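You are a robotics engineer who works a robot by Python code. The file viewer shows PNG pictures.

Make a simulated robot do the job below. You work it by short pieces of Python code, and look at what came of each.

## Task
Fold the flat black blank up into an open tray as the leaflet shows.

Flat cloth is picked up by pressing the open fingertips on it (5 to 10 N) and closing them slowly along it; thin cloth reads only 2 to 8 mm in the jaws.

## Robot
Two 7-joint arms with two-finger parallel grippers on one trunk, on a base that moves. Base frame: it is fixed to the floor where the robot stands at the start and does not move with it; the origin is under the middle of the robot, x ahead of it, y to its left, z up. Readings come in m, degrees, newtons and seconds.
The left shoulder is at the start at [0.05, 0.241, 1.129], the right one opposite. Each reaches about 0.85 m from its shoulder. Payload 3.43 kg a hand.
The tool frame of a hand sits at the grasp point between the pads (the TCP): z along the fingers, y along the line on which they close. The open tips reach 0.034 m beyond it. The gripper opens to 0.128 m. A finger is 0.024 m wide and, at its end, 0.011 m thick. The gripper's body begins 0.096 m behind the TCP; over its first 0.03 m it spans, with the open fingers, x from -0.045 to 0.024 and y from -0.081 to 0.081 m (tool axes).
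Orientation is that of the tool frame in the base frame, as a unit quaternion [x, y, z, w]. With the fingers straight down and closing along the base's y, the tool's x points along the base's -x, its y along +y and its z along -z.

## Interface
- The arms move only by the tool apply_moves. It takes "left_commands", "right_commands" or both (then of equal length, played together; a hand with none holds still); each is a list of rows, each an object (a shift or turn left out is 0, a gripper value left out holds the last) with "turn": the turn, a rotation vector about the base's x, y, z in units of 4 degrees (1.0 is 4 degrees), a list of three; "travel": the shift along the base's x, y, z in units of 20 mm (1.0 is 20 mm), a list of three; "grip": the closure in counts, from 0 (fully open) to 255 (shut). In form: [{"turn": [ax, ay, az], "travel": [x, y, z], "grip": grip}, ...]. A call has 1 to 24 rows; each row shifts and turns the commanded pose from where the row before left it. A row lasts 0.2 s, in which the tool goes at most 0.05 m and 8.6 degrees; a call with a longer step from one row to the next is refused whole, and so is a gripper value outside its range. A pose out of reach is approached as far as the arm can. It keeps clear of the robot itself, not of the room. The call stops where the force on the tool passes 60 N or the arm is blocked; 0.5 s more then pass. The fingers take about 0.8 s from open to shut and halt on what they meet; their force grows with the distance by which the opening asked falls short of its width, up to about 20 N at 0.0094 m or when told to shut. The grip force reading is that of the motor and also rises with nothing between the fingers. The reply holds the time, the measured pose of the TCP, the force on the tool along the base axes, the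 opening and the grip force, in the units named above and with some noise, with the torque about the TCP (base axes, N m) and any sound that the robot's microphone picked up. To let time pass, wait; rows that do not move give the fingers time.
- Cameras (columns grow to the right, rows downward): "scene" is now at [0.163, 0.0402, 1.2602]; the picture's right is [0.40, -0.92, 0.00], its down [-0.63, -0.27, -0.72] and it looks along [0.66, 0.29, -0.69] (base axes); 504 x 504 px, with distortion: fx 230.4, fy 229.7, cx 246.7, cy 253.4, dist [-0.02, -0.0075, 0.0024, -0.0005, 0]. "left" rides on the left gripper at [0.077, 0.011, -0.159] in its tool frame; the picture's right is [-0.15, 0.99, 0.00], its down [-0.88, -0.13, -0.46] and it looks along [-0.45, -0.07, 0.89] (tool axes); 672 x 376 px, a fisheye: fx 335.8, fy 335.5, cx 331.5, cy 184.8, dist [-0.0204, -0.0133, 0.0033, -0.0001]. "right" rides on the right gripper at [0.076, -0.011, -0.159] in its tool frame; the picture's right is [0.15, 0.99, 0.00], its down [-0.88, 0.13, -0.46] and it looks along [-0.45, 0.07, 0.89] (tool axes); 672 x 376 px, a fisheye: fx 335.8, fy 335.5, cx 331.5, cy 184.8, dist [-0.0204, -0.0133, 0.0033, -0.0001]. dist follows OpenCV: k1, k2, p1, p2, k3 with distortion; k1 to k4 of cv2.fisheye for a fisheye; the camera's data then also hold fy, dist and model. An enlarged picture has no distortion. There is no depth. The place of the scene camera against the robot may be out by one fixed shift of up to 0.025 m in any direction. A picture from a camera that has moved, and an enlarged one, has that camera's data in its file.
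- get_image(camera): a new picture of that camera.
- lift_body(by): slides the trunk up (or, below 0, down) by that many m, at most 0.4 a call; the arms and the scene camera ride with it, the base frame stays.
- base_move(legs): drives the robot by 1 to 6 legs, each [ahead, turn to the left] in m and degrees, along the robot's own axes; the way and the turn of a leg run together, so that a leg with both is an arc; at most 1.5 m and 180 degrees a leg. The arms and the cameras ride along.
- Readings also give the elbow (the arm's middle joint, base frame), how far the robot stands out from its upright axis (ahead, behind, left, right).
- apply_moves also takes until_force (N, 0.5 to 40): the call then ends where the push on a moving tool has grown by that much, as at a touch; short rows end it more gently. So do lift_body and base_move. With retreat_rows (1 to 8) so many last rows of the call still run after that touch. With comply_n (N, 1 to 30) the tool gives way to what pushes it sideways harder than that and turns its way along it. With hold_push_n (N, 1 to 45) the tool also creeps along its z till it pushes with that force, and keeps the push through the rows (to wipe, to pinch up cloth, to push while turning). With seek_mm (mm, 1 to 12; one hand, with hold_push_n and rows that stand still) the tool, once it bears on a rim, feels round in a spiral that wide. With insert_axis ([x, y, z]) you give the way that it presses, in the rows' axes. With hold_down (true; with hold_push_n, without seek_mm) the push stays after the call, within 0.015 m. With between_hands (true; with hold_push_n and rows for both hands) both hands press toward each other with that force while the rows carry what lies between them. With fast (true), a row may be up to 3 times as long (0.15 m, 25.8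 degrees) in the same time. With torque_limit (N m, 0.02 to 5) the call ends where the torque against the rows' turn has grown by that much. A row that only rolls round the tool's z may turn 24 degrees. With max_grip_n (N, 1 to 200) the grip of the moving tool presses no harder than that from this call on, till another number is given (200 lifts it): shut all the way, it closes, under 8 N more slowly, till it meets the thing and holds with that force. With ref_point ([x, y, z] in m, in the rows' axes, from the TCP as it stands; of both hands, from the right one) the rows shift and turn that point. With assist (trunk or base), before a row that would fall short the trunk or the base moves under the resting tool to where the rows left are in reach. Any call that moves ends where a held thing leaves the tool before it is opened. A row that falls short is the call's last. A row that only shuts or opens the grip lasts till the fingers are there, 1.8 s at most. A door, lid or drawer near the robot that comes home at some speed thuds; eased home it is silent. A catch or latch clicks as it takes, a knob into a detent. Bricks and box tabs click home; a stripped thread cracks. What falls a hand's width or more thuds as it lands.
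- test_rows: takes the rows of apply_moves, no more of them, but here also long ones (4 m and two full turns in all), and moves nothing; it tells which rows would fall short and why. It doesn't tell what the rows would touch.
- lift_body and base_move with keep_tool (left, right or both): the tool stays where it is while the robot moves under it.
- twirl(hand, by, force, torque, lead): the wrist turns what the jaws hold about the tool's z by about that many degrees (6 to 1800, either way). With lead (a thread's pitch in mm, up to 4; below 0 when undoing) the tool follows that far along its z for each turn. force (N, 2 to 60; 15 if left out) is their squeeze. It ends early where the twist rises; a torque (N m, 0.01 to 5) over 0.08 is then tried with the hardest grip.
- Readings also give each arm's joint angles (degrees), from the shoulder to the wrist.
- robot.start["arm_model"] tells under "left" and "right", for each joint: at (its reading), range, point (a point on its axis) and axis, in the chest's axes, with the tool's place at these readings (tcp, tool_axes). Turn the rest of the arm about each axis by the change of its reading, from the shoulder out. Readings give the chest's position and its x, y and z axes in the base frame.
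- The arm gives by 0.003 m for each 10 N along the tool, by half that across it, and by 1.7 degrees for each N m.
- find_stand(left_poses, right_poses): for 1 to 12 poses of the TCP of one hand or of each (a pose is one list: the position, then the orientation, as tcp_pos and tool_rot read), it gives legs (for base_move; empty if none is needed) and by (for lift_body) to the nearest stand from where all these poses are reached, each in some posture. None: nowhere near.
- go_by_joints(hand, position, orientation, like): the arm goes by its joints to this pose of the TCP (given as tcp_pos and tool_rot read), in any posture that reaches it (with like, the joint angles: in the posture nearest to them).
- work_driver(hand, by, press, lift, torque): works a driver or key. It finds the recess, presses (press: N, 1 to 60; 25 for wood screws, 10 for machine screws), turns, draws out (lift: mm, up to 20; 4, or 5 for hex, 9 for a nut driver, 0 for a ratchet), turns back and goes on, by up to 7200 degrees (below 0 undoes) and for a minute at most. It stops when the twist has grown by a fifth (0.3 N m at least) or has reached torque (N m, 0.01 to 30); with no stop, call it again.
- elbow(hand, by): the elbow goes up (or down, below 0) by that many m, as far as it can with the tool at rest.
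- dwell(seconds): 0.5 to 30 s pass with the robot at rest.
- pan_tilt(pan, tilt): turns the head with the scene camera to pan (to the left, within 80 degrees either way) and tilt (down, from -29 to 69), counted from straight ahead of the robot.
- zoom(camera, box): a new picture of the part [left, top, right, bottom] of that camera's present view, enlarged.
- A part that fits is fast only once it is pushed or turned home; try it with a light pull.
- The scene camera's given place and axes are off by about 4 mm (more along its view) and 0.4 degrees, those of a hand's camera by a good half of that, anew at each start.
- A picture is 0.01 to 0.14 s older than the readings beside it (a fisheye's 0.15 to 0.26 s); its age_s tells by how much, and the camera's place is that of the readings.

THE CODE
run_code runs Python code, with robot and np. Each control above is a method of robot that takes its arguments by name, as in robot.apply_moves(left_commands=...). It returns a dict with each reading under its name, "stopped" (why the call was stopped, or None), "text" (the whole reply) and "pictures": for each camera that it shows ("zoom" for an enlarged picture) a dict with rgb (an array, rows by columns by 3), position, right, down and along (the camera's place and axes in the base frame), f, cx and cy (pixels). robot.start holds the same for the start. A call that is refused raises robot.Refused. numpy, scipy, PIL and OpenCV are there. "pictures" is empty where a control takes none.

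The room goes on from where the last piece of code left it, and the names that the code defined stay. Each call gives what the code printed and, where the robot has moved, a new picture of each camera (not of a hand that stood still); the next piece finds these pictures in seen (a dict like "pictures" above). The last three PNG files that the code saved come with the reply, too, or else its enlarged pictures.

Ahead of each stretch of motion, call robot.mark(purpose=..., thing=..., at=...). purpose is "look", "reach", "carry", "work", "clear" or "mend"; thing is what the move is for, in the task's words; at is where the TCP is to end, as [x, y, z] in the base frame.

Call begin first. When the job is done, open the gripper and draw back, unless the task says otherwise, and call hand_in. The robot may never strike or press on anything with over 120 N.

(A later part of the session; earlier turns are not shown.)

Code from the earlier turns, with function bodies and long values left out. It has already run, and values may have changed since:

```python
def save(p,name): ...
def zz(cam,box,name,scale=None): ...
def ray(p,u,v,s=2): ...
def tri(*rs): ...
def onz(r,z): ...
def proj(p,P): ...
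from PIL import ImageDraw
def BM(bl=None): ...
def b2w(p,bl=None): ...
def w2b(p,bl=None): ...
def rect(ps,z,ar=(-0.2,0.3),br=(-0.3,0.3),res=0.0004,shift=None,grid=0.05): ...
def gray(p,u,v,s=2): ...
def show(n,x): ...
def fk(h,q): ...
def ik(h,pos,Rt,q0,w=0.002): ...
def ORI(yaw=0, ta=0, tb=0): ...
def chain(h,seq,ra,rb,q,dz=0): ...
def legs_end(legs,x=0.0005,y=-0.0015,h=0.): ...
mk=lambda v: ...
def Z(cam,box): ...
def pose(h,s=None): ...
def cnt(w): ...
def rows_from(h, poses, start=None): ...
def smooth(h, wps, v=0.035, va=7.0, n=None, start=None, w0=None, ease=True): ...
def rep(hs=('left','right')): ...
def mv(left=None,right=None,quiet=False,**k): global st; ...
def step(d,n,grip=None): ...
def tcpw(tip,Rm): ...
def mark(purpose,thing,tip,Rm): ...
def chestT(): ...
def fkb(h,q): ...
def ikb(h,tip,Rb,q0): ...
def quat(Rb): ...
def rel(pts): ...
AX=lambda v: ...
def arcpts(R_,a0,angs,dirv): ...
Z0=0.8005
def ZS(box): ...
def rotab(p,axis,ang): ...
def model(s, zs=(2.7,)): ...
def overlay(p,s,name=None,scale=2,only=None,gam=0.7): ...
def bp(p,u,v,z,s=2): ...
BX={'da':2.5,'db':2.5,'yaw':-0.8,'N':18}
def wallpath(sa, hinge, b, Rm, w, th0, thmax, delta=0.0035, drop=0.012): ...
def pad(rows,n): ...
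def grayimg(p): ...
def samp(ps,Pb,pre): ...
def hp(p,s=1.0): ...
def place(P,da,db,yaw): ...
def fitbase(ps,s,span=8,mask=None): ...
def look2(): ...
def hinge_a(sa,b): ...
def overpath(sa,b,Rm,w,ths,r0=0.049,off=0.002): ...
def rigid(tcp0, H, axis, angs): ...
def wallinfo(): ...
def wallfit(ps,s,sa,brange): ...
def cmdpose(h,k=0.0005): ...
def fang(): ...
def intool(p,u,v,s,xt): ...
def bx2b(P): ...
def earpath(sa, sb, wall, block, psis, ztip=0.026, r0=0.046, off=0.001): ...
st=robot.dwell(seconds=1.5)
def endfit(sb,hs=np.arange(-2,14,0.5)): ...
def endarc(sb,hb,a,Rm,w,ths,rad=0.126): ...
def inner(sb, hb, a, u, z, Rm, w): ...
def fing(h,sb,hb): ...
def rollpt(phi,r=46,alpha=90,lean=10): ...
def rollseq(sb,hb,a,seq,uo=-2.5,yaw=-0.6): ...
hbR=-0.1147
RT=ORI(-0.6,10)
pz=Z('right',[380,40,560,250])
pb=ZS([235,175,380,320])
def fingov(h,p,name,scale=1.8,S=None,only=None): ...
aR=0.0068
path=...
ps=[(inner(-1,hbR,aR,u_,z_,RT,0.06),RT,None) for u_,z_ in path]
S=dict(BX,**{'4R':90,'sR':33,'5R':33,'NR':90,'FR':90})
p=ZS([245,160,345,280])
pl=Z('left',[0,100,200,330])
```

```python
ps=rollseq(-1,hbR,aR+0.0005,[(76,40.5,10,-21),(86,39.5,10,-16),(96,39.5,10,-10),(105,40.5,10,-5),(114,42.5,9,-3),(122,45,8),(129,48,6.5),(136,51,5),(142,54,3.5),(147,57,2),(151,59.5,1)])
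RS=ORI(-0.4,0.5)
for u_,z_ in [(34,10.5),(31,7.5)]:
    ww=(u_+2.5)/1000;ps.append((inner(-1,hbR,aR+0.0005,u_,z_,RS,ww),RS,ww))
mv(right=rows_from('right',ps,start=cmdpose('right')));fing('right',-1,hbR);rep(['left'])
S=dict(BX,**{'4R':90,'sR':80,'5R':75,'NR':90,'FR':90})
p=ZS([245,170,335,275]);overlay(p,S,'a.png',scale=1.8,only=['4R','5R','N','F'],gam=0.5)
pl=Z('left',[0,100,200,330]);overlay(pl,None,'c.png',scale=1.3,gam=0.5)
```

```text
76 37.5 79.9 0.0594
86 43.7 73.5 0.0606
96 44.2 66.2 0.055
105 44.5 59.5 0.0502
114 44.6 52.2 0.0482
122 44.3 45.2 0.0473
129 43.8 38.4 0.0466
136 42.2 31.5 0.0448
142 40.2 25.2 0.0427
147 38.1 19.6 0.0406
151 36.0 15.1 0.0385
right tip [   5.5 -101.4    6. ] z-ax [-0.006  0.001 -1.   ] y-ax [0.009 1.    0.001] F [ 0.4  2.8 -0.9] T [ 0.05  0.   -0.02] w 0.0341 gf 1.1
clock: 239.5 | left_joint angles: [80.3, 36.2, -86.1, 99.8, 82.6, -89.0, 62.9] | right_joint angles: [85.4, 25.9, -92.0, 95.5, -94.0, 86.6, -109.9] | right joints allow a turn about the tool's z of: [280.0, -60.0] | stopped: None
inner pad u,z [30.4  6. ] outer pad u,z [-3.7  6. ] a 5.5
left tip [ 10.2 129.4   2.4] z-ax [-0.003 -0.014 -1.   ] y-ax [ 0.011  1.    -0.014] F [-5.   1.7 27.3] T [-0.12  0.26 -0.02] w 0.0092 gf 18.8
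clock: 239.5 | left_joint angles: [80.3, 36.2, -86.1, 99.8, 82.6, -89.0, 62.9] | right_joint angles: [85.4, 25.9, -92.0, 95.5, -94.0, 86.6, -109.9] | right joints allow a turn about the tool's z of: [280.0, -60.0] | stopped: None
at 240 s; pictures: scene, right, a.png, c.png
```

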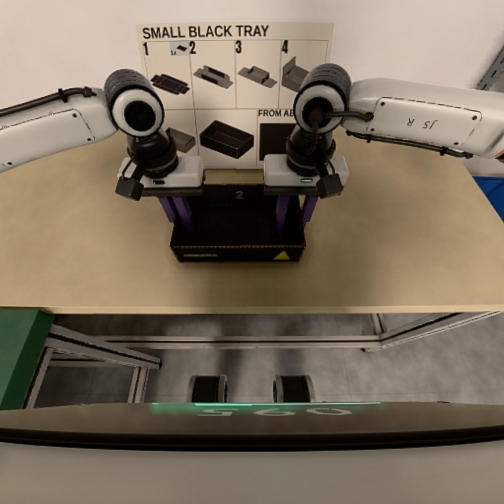

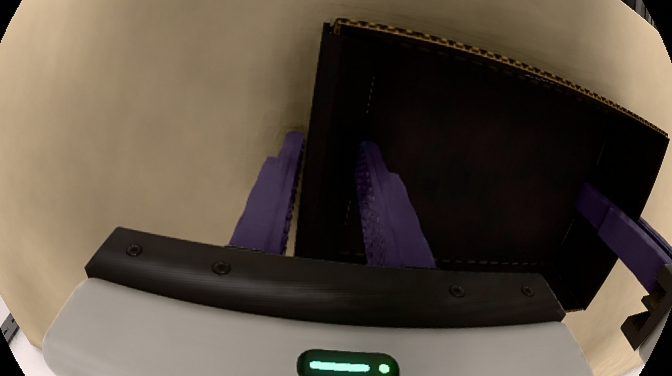

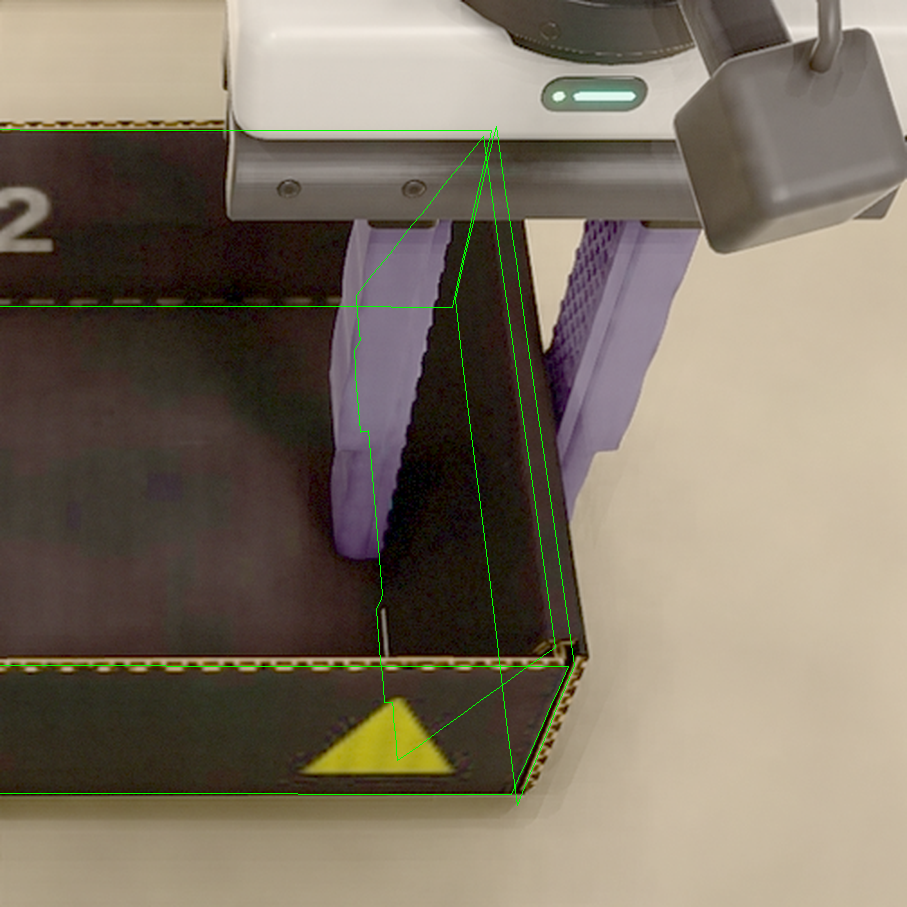

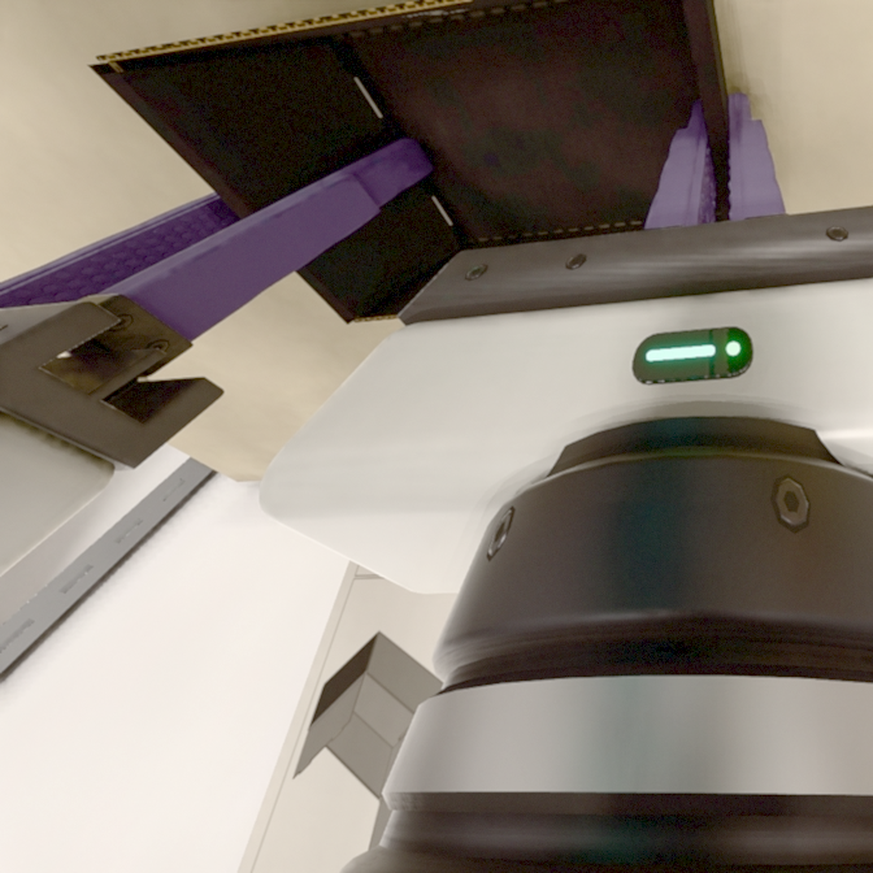

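```python
ps=[]
for uc,z_,ww in [(13.4,6.5,0.030),(12.5,7,0.026),(11.3,7.2,0.022),(9.9,7.3,0.018),(8.3,7.3,0.014),(6.7,7.3,0.010),(5.1,7.3,0.006),(3.7,7.3,0.002),(2.9,7.3,0.0),(2.7,7.3,0.0),(2.7,7.3,0.0),(2.7,7.3,0.0)]:
    ps.append((np.array([0.0065,hbR+uc/1000,z_/1000]),ORI(-0.4,0),ww))
mv(right=rows_from('right',ps,start=cmdpose('right')));fing('right',-1,hbR);rep(['left'])
p=ZS([280,222,315,257]);overlay(p,None,'b.png',scale=1.8,gam=0.45)
pl=Z('left',[70,90,190,210]);overlay(pl,None,'c.png',scale=1.3,gam=0.45)
```

```text
right tip [   7.9 -111.3    7.5] z-ax [-0.003 -0.006 -1.   ] y-ax [ 0.005  1.    -0.006] F [-0.   3.  -0.8] T [-0.3   0.07 -0.03] w 0.0088 gf 20.5
clock: 242.1 | left_mean force: [-4.8, 0.56, 28.5] | left_joint angles: [80.3, 36.2, -86.0, 99.7, 82.6, -88.9, 63.0] | right_mean force: [0.34, 1.96, -0.26] | right_joint angles: [85.6, 27.3, -92.1, 96.3, -94.3, 86.8, -110.6] | right joints allow a turn about the tool's z of: [280.0, -60.0] | stopped: None
inner pad u,z [7.8 7.5] outer pad u,z [-1.   7.5] a 7.9
left tip [  9.7 128.9   3.2] z-ax [-0.001 -0.014 -1.   ] y-ax [ 0.007  1.    -0.014] F [-4.4  2.5 29. ] T [-0.1   0.25  0.1 ] w 0.0092 gf 18.5
clock: 242.1 | left_mean force: [-4.8, 0.56, 28.5] | left_joint angles: [80.3, 36.2, -86.0, 99.7, 82.6, -88.9, 63.0] | right_mean force: [0.34, 1.96, -0.26] | right_joint angles: [85.6, 27.3, -92.1, 96.3, -94.3, 86.8, -110.6] | right joints allow a turn about the tool's z of: [280.0, -60.0] | stopped: None
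at 242 s; pictures: scene, right, b.png, c.png
```

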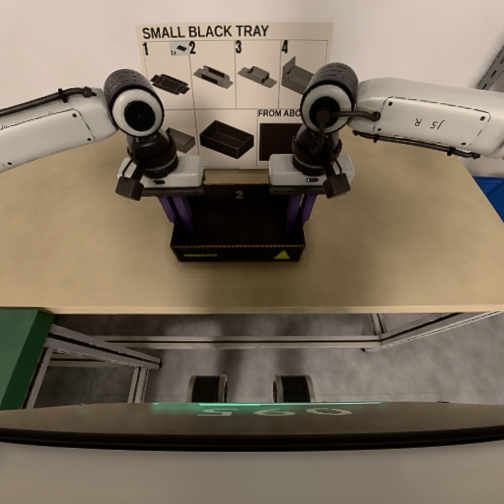

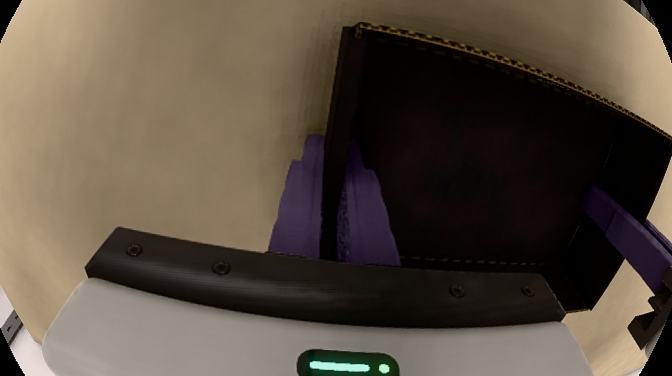

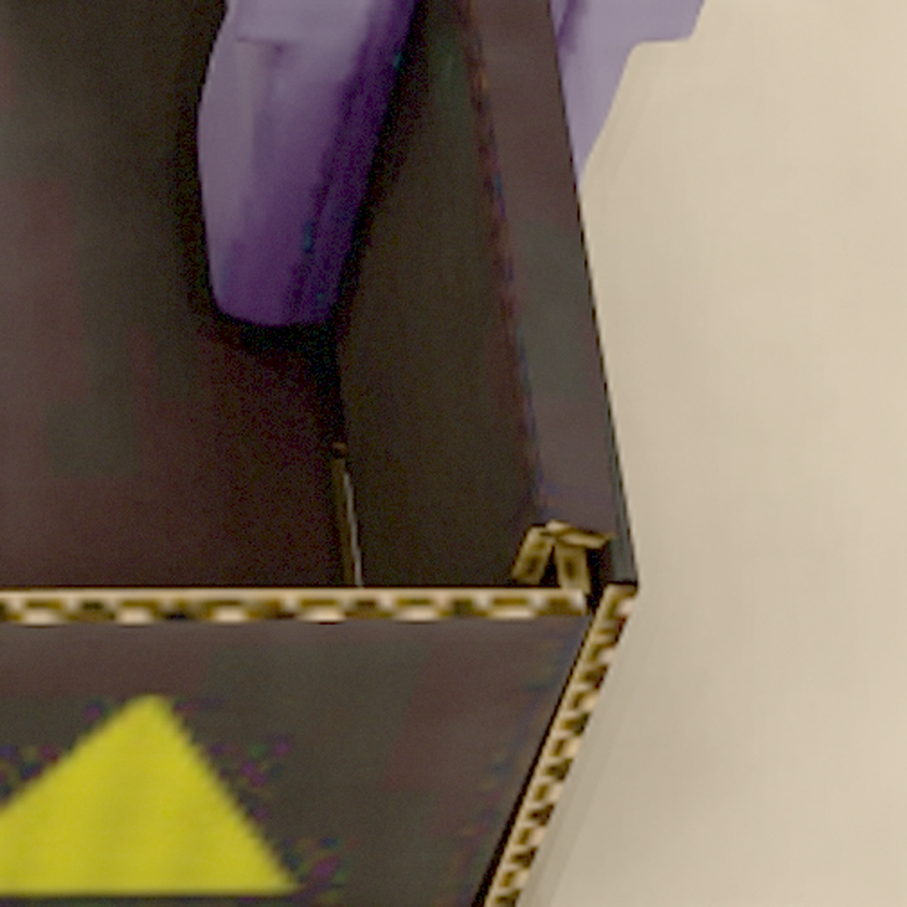

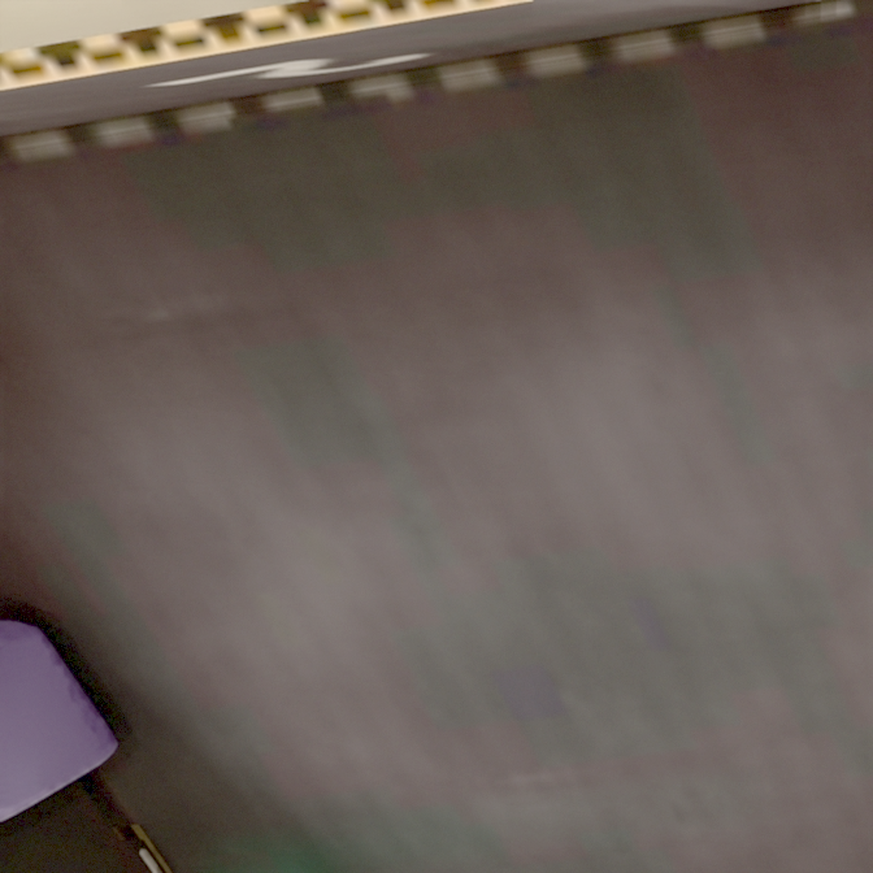

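```python
mv(right=step([0,0,-0.020],9)+step([0,0,0],1));fing('right',-1,hbR);rep(['left'])
p=ZS([280,222,315,257]);overlay(p,None,'b.png',scale=1.8,gam=0.45)
```

```text
right tip [   8.5 -111.6    2.8] z-ax [ 0.006  0.003 -1.   ] y-ax [0.005 1.    0.003] F [-6.4 -3.3 29.3] T [-0.07  0.12 -0.03] w 0.0091 gf 20.2
clock: 244.2 | left_joint angles: [80.3, 35.7, -86.3, 99.1, 82.5, -89.2, 62.9] | right_joint angles: [84.9, 27.8, -92.2, 96.5, -95.2, 85.6, -110.9] | right joints allow a turn about the tool's z of: [280.0, -60.0] | heard: click, click | stopped: None
inner pad u,z [7.7 2.8] outer pad u,z [-1.4  2.8] a 8.5
left tip [  9.7 129.    3.3] z-ax [-0.    -0.004 -1.   ] y-ax [ 0.005  1.    -0.004] F [ 0.9  0.4 26.6] T [0.15 0.4  0.08] w 0.0092 gf 18.9
clock: 244.2 | left_joint angles: [80.3, 35.7, -86.3, 99.1, 82.5, -89.2, 62.9] | right_joint angles: [84.9, 27.8, -92.2, 96.5, -95.2, 85.6, -110.9] | right joints allow a turn about the tool's z of: [280.0, -60.0] | heard: click, click | stopped: None
at 244 s; pictures: scene, right, b.png
```

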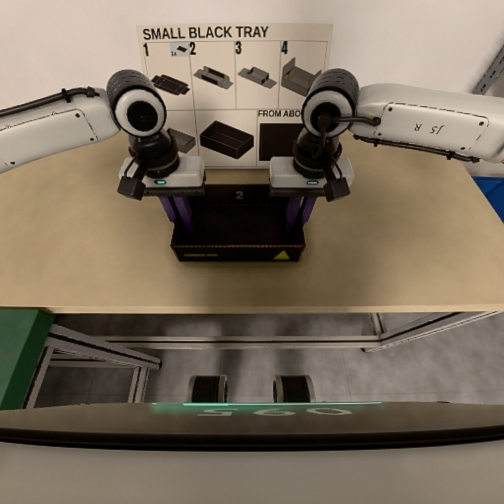

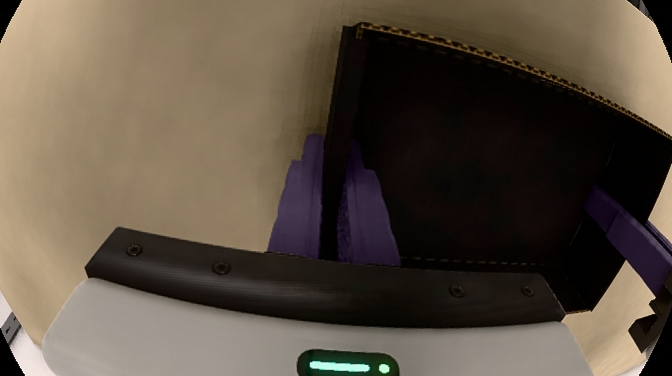

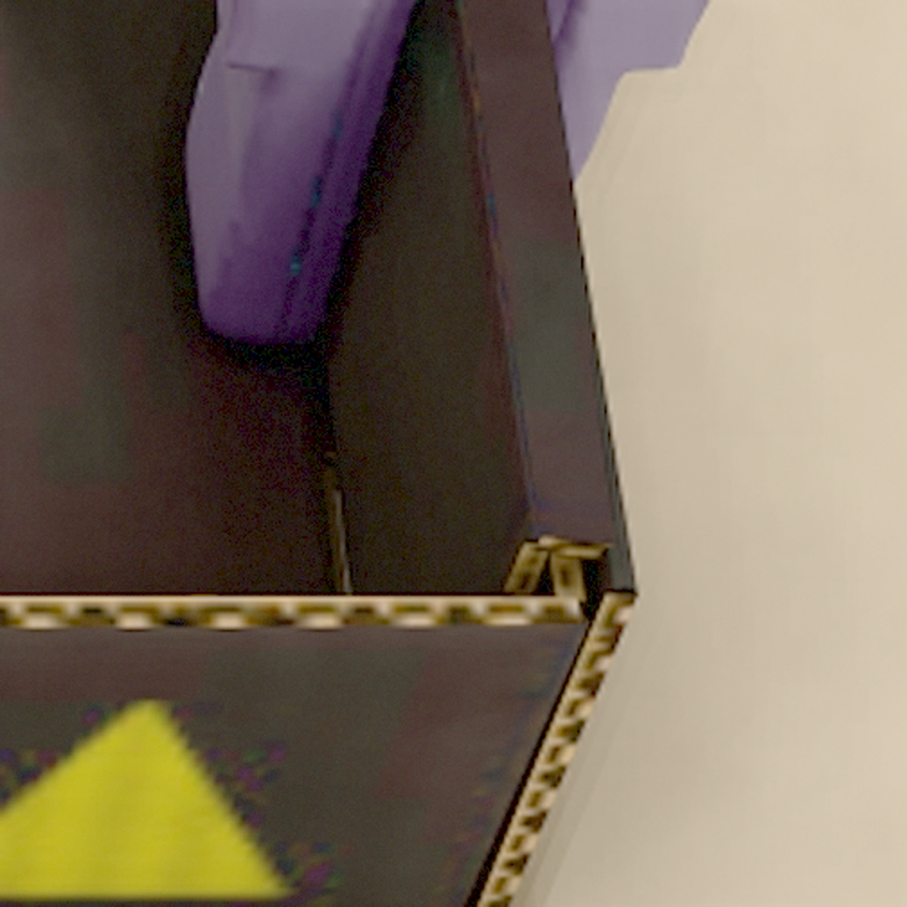

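```python
tl,Rl=pose('left');tr,Rr=pose('right')
mark('clear','tray',tl+[0,0,0.09],Rl)
g=int(round(cnt(0.036)))
rl=step([0,0,0.0115],3)+[{'grip':g}]
rr=step([0,0,0.0125],3)+[{'grip':g}]
mv(left=rl,right=rr)
p=ZS([280,222,315,257]);overlay(p,None,'b.png',scale=1.8,gam=0.45)
p=ZS([172,222,207,257]);overlay(p,None,'a.png',scale=1.8,gam=0.45)
```

```text
left tip [ 11.1 131.    3.7] z-ax [ 0.001 -0.008 -1.   ] y-ax [ 0.015  1.    -0.008] F [1.3 3.  6.8] T [-0.05  0.02  0.02] w 0.0354 gf 0.1
right tip [   9.4 -112.8    2.8] z-ax [ 0.     0.004 -1.   ] y-ax [0.007 1.    0.004] F [ 0.9 -2.9  5. ] T [-0.01 -0.01  0.  ] w 0.0352 gf 0.1
clock: 245.5 | left_joint angles: [80.4, 36.6, -86.1, 100.4, 82.3, -89.2, 63.0] | right_joint angles: [85.0, 28.1, -92.1, 96.8, -94.9, 85.9, -110.9] | left joints allow a turn about the tool's z of: [230.0, -110.0] | right joints allow a turn about the tool's z of: [280.0, -60.0] | stopped: None
at 246 s; pictures: scene, right, left, b.png, a.png
```

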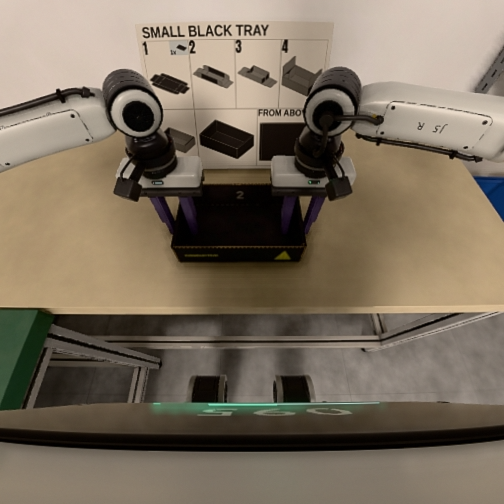

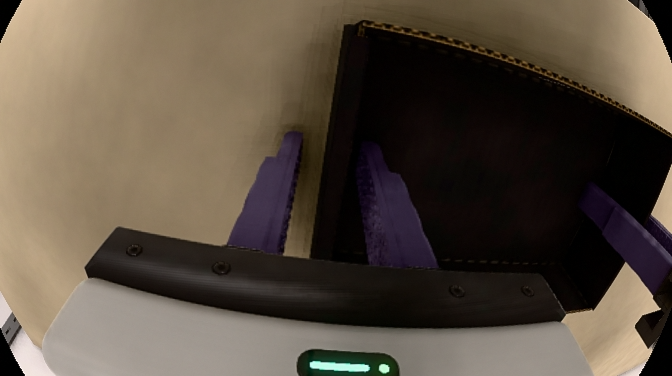

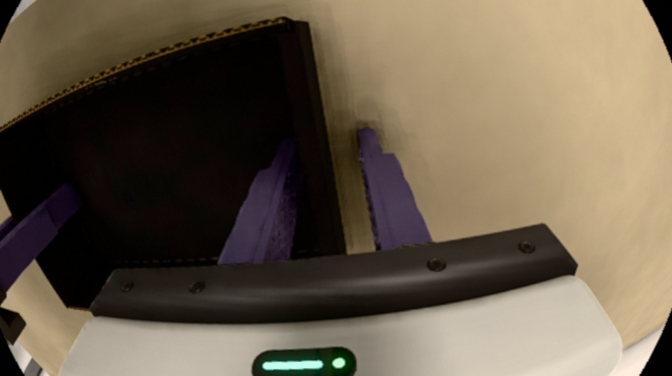

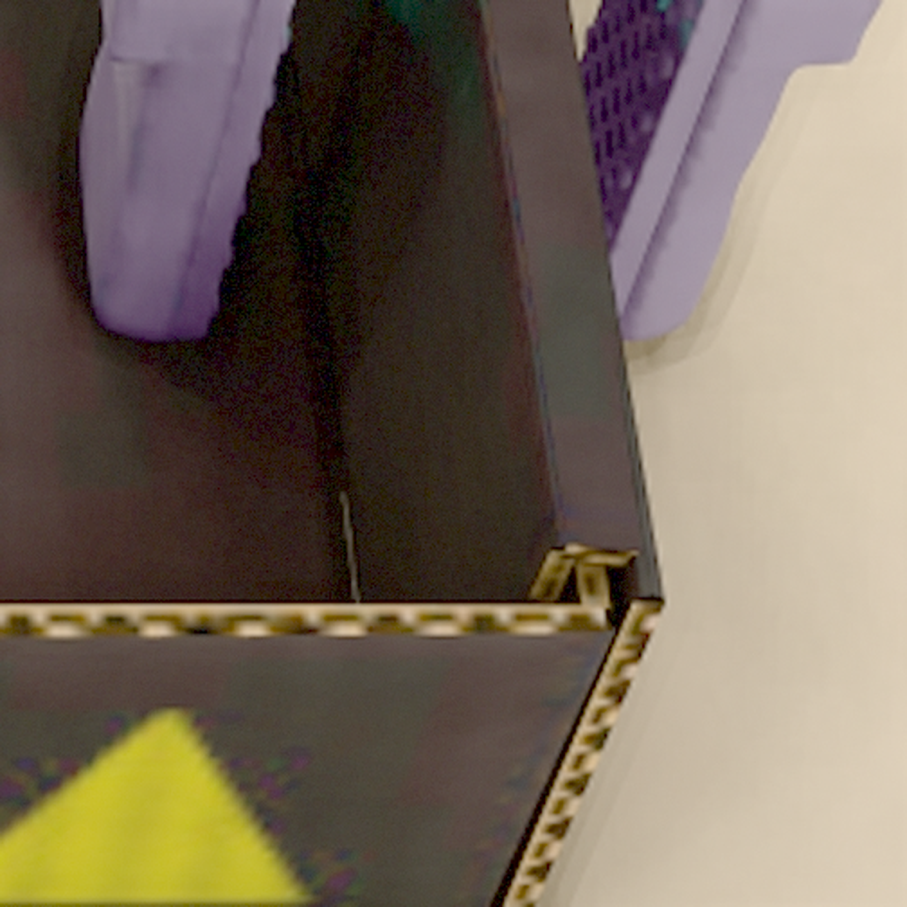

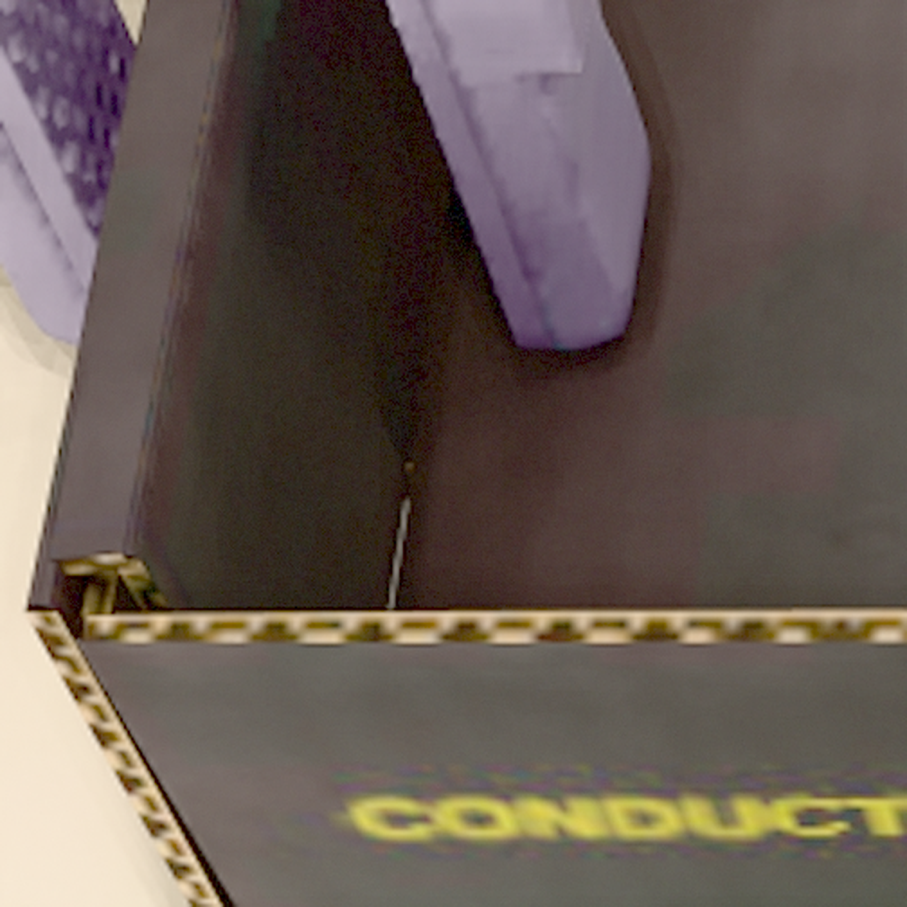

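```python
pz=Z('right',[560,125,640,265]);overlay(pz,None,'a.png',scale=1.4,gam=0.4)
pz=Z('left',[0,120,110,260]);overlay(pz,None,'b.png',scale=1.4,gam=0.4)
p=ZS([190,100,290,175]);overlay(p,None,'c.png',scale=1.8,gam=0.6)
```

```text
at 246 s; pictures: a.png, b.png, c.png
```

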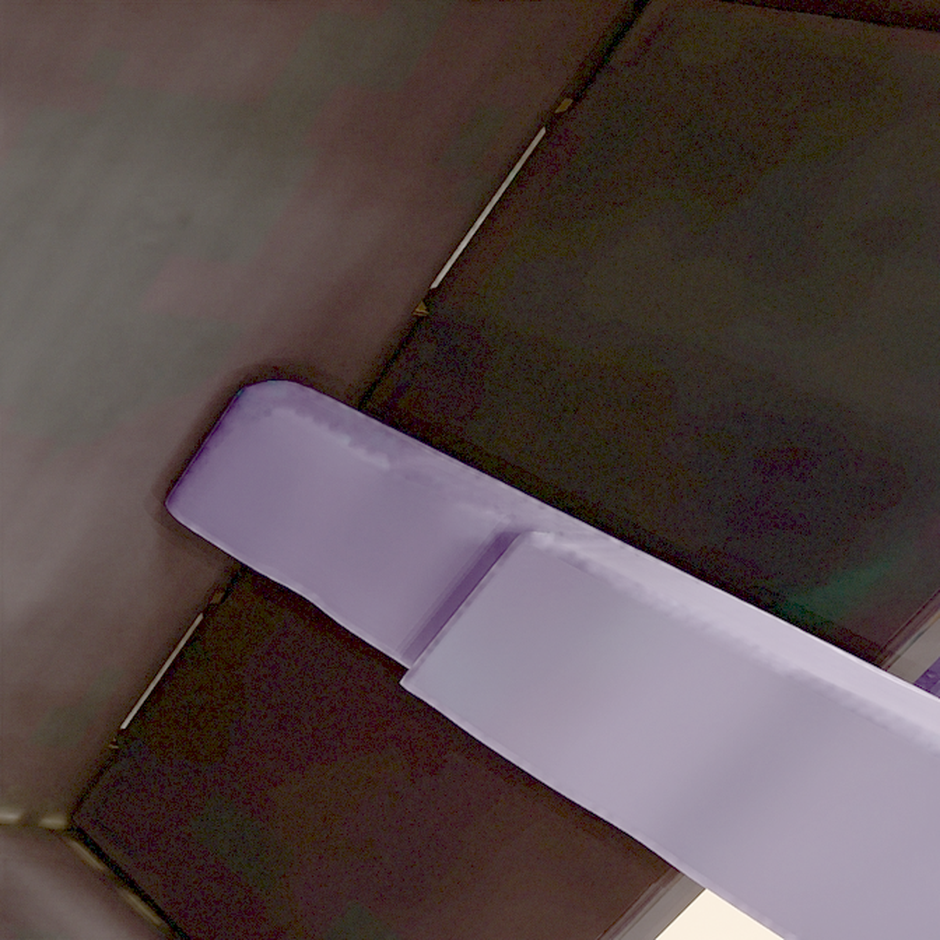

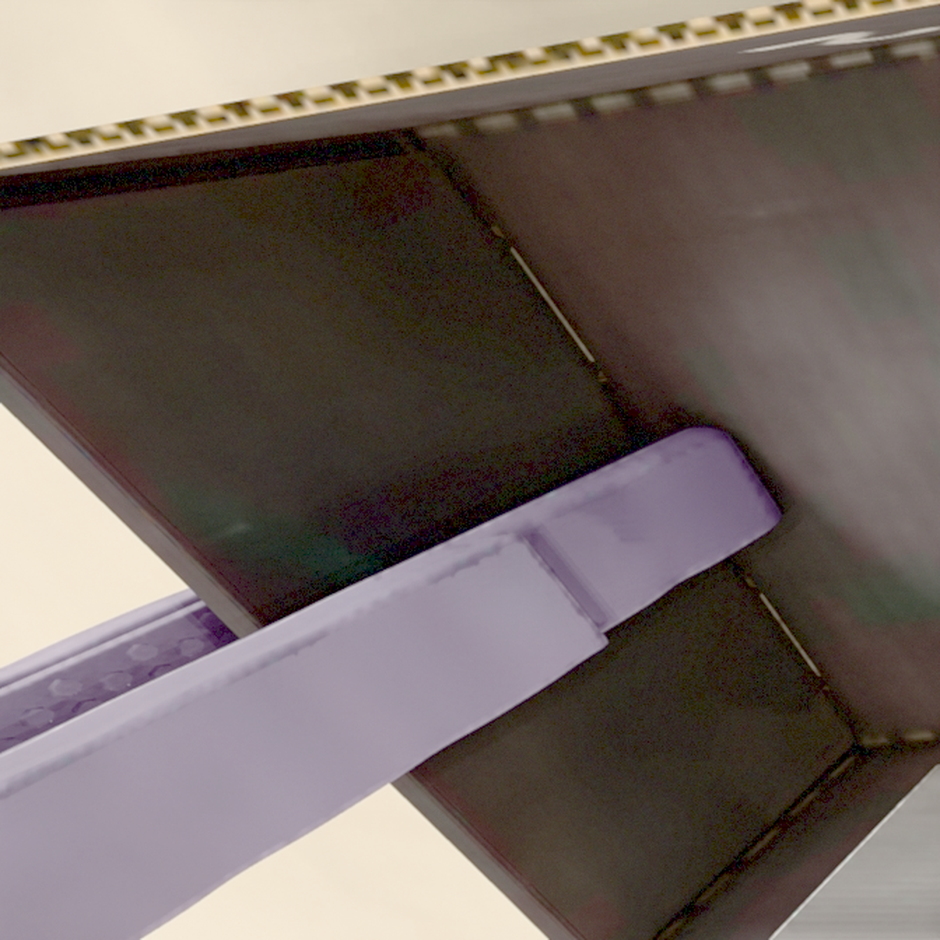

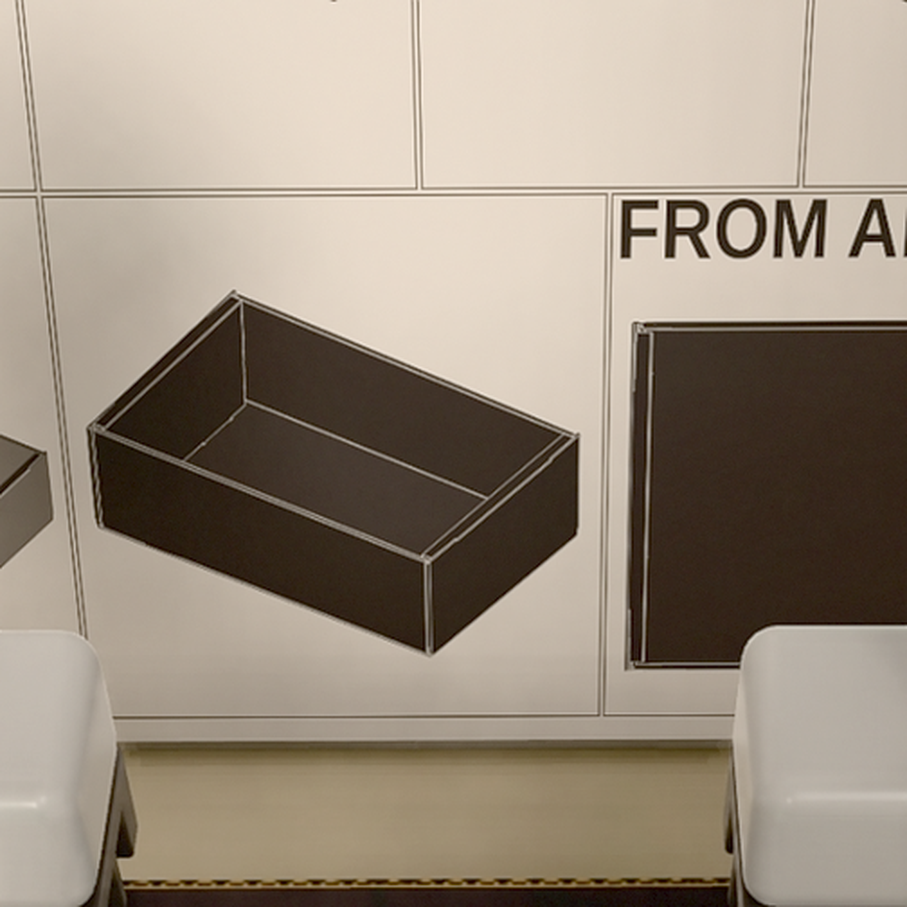

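```python
S=dict(BX,**{'4R':90,'sR':90,'5R':90,'NR':90,'FR':90})
p1=ZS([165,205,225,270]);p2=ZS([260,205,320,270])
overlay(p1,S,'a.png',scale=1.8,gam=0.45,only=['4L','5L','N']);overlay(p2,S,'b.png',scale=1.8,gam=0.45,only=['4R','5R','N'])
fingov('left',p1,'a.png',S=S,only=['4L','5L','N']);fingov('right',p2,'b.png',S=S,only=['4R','5R','N'])
```

```text
at 246 s; pictures: a.png, b.png
```

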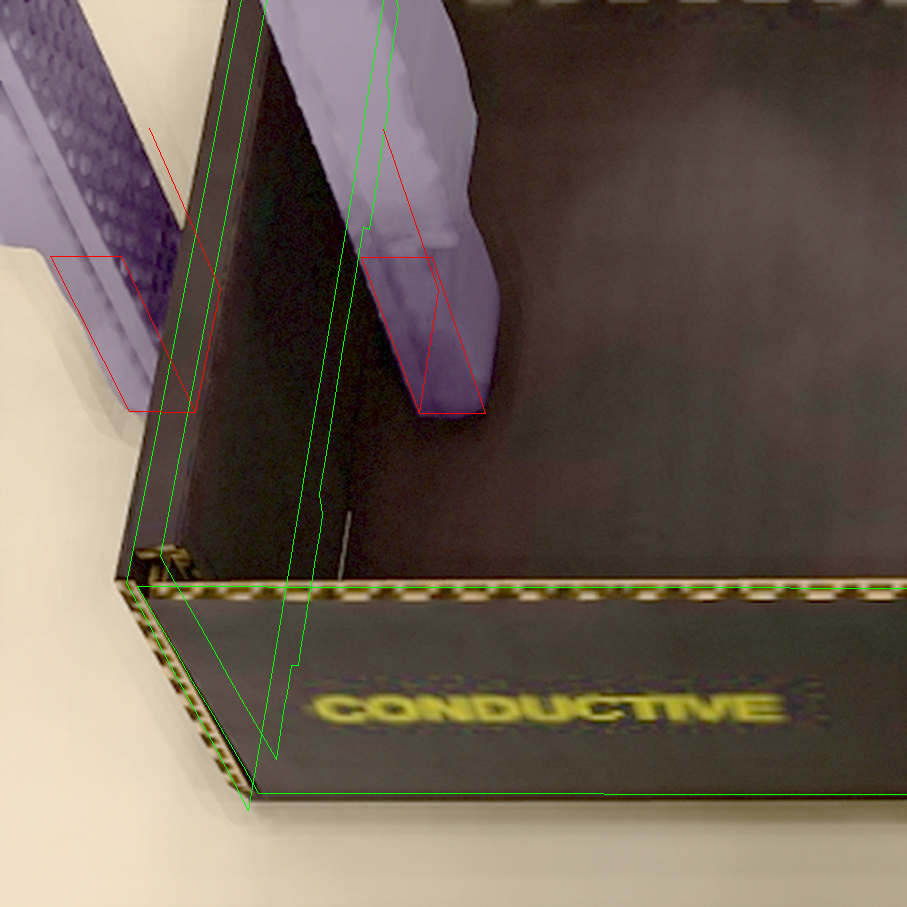

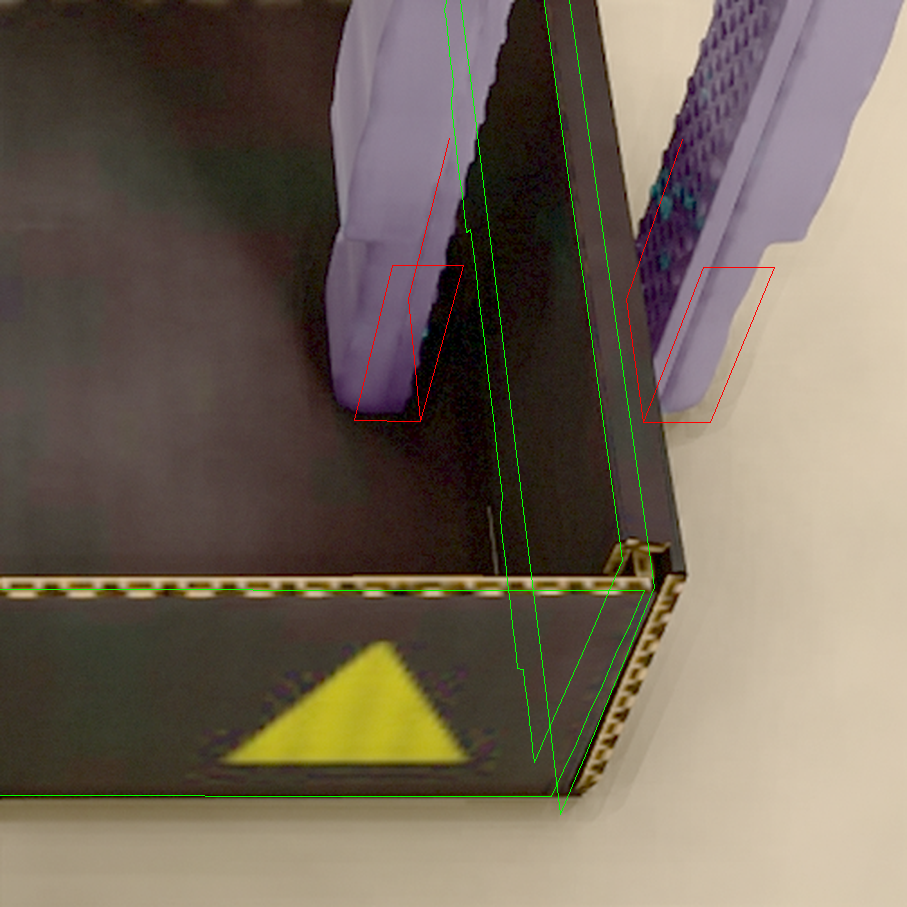

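```python
sl=cmdpose('left');sr=cmdpose('right')
LZ=ORI(-0.4,0)
def top(h,start,a,b0,b1):
    wps=[(np.array([a,b0,0.045]),LZ,None),(np.array([a,b0+(b1-b0)*0.15,0.072]),LZ,None),(np.array([a,b0+(b1-b0)*0.65,0.080]),LZ,None),(np.array([a,b1,0.072]),LZ,None)]
    ps=smooth(h,wps,n=8,start=start)
    ps+=[(np.array([a,b1,z_/1000]),LZ,None) for z_ in (68,64.5,61,57.5,54.5,52.5,52.5,52.5)]
    print([tuple(np.round(x[0]*1000)[1:]) for x in ps])
    return rows_from(h,ps,start=start),ps[-1][0]
rl,gl=top('left',sl,0.010,0.129,0.1462);rr,gr=top('right',sr,0.0075,-0.1125,-0.130)
mark('work','tops of both end walls',gl+[0,0,0.013],LZ)
mv(left=rl,right=rr);fing('left',1,0.131);fing('right',-1,-0.1152)
pz=Z('right',[520,90,640,265]);overlay(pz,None,'a.png',scale=1.4,gam=0.4)
p=ZS([160,170,330,275]);overlay(p,None,'b.png',scale=1.8,gam=0.45)
```

```text
[(np.float64(129.0), np.float64(9.0)), (np.float64(129.0), np.float64(21.0)), (np.float64(129.0), np.float64(33.0)), (np.float64(129.0), np.float64(47.0)), (np.float64(130.0), np.float64(61.0)), (np.float64(132.0), np.float64(73.0)), (np.float64(141.0), np.float64(80.0)), (np.float64(146.0), np.float64(72.0)), (np.float64(146.0), np.float64(68.0)), (np.float64(146.0), np.float64(64.0)), (np.float64(146.0), np.float64(61.0)), (np.float64(146.0), np.float64(58.0)), (np.float64(146.0), np.float64(54.0)), (np.float64(146.0), np.float64(52.0)), (np.float64(146.0), np.float64(52.0)), (np.float64(146.0), np.float64(52.0))]
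[(np.float64(-111.0), np.float64(9.0)), (np.float64(-112.0), np.float64(21.0)), (np.float64(-112.0), np.float64(34.0)), (np.float64(-113.0), np.float64(47.0)), (np.float64(-114.0), np.float64(62.0)), (np.float64(-116.0), np.float64(73.0)), (np.float64(-125.0), np.float64(80.0)), (np.float64(-130.0), np.float64(72.0)), (np.float64(-130.0), np.float64(68.0)), (np.float64(-130.0), np.float64(64.0)), (np.float64(-130.0), np.float64(61.0)), (np.float64(-130.0), np.float64(58.0)), (np.float64(-130.0), np.float64(54.0)), (np.float64(-130.0), np.float64(52.0)), (np.float64(-130.0), np.float64(52.0)), (np.float64(-130.0), np.float64(52.0))]
left tip [  8.5 146.4  64.2] z-ax [ 0.003 -0.014 -1.   ] y-ax [ 0.005  1.    -0.014] F [-2.7  3.  27. ] T [-0.51  0.06 -0.01] w 0.0355 gf 0.0
right tip [   7.  -129.1   64.9] z-ax [ 0.009  0.013 -1.   ] y-ax [0.005 1.    0.013] F [-0.5 -3.3 23.6] T [0.35 0.15 0.03] w 0.0353 gf 0.1
clock: 248.8 | left_mean force: [-2.45, 1.98, 26.79] | left_joint angles: [84.9, 39.0, -81.0, 101.6, 87.7, -95.8, 62.0] | right_mean force: [-0.31, -2.77, 23.55] | right_joint angles: [90.1, 31.4, -87.7, 99.0, -89.6, 91.6, -112.2] | left joints allow a turn about the tool's z of: [230.0, -110.0] | right joints allow a turn about the tool's z of: [280.0, -60.0] | stopped: None
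inner pad u,z [ 2.3 64.5] outer pad u,z [-33.2  63.9] a 8.5
inner pad u,z [ 3.8 65.1] outer pad u,z [-31.5  64.7] a 7.0
at 249 s; pictures: scene, right, left, a.png, b.png
```

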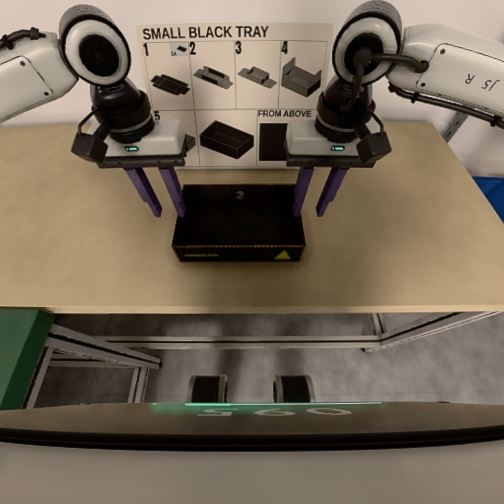

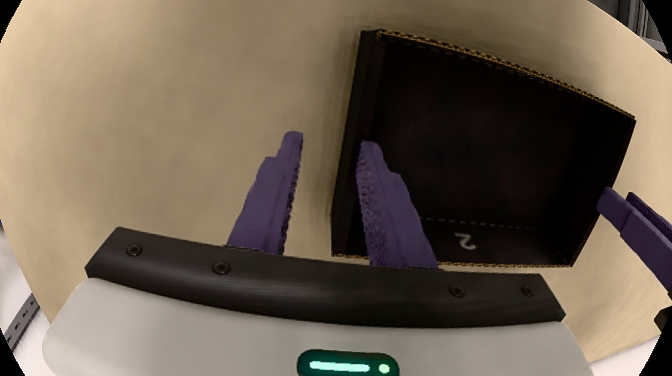

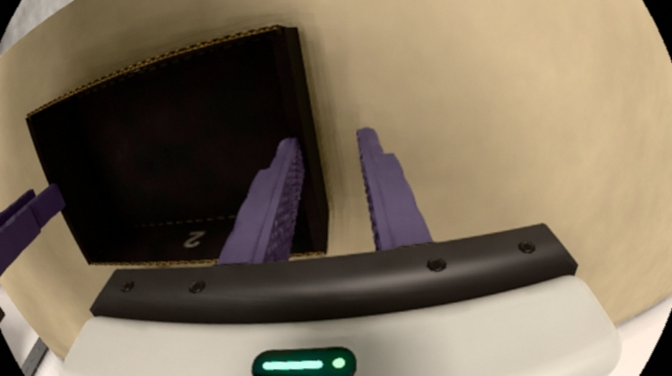

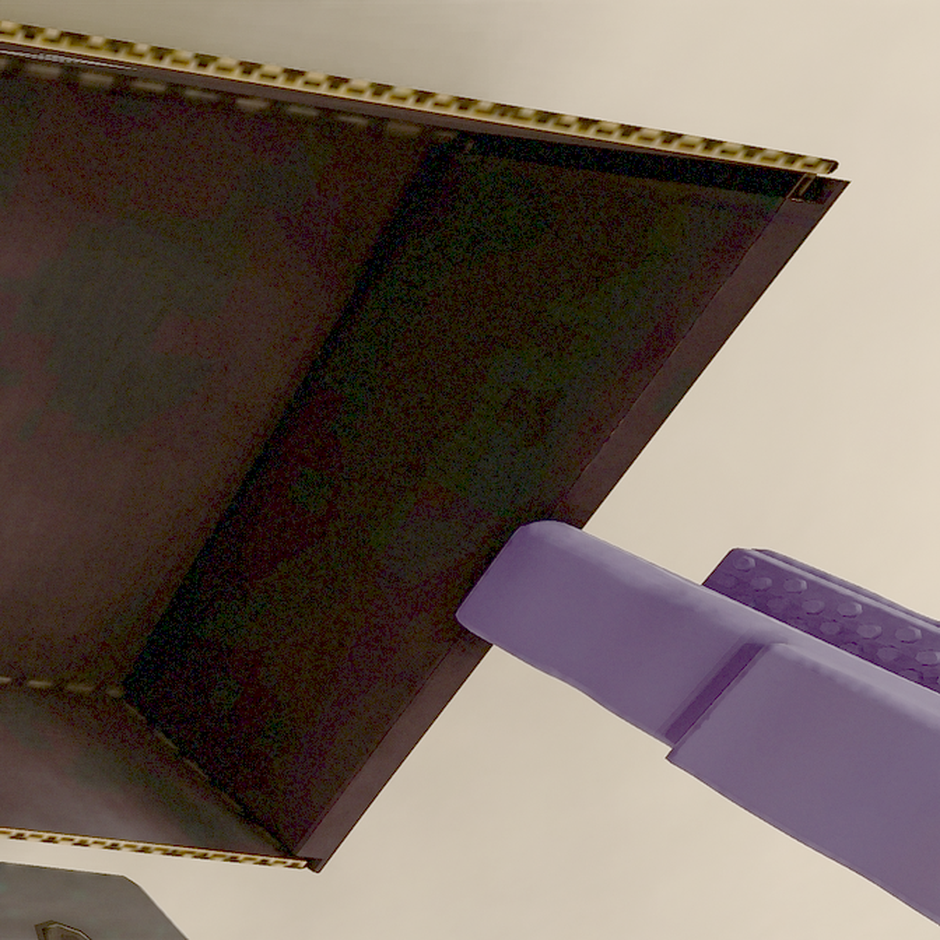

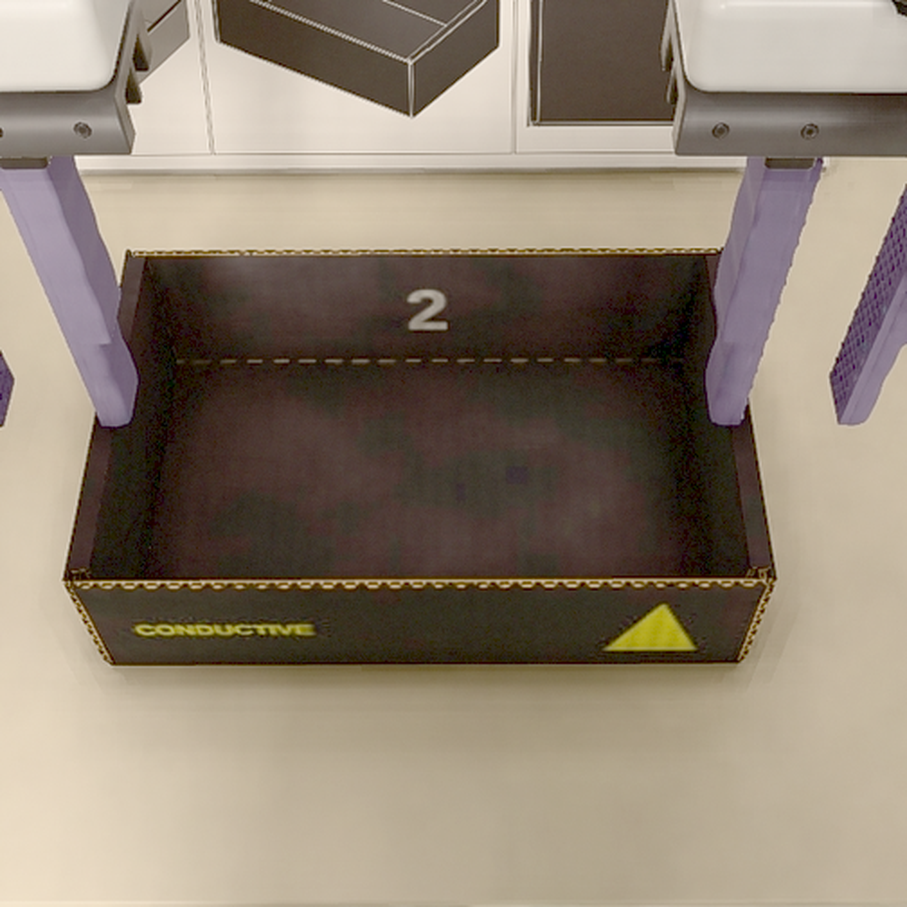

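```python
sl=cmdpose('left');sr=cmdpose('right')
def away(h,start,sb):
    t=start[0]
    wps=[(t+[0,0,0.035],LZ,0.036),(t+[-0.01,sb*0.025,0.085],LZ,0.07),(t+[-0.05,sb*0.085,0.135],LZ,0.128)]
    ps=smooth(h,wps,n=9,start=start);return rows_from(h,ps,start=start),ps[-1][0]
rl,gl=away('left',sl,1);rr,gr=away('right',sr,-1)
r_=robot.test_rows(left_commands=rl,right_commands=rr)['text'];print(r_)
if r_.startswith('every'):
    mark('clear','tray',gl,LZ)
    mv(left=rl,right=rr)
    robot.dwell(seconds=2.0)
    S=dict(BX,db=9.2,**{'4R':90,'sR':90,'5R':90,'NR':90,'FR':90,'N':88.5,'F':88.5})
    p=ZS([160,165,320,280]);overlay(p,None,'a.png',scale=1.8,gam=0.45);overlay(p,S,'b.png',scale=1.8,gam=0.45,only=['N','F','4L','4R'])
    pz=Z('right',[440,60,620,260]);overlay(pz,None,'c.png',scale=1.4,gam=0.4)
```

```text
every row is in reach
left tip [-40.3 233.1 186.4] z-ax [-0.01   0.021 -1.   ] y-ax [0.003 1.    0.021] F [-0.3  0.2 -0.3] T [-0.04 -0.   -0.02] w 0.1277 gf 0.0
right tip [ -44.6 -215.5  187.3] z-ax [-0.01  -0.015 -1.   ] y-ax [ 0.005  1.    -0.015] F [-0.5  0.1 -0.4] T [0.01 0.01 0.  ] w 0.1277 gf 0.1
clock: 251.7 | left_joint angles: [104.5, 53.6, -82.2, 109.6, 104.9, -106.6, 58.4] | right_joint angles: [107.4, 46.4, -85.3, 109.1, -72.6, 103.1, -114.8] | left joints allow a turn about the tool's z of: [230.0, -110.0] | right joints allow a turn about the tool's z of: [310.0, -60.0] | stopped: None
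at 254 s; pictures: scene, right, left, a.png, b.png, c.png
```

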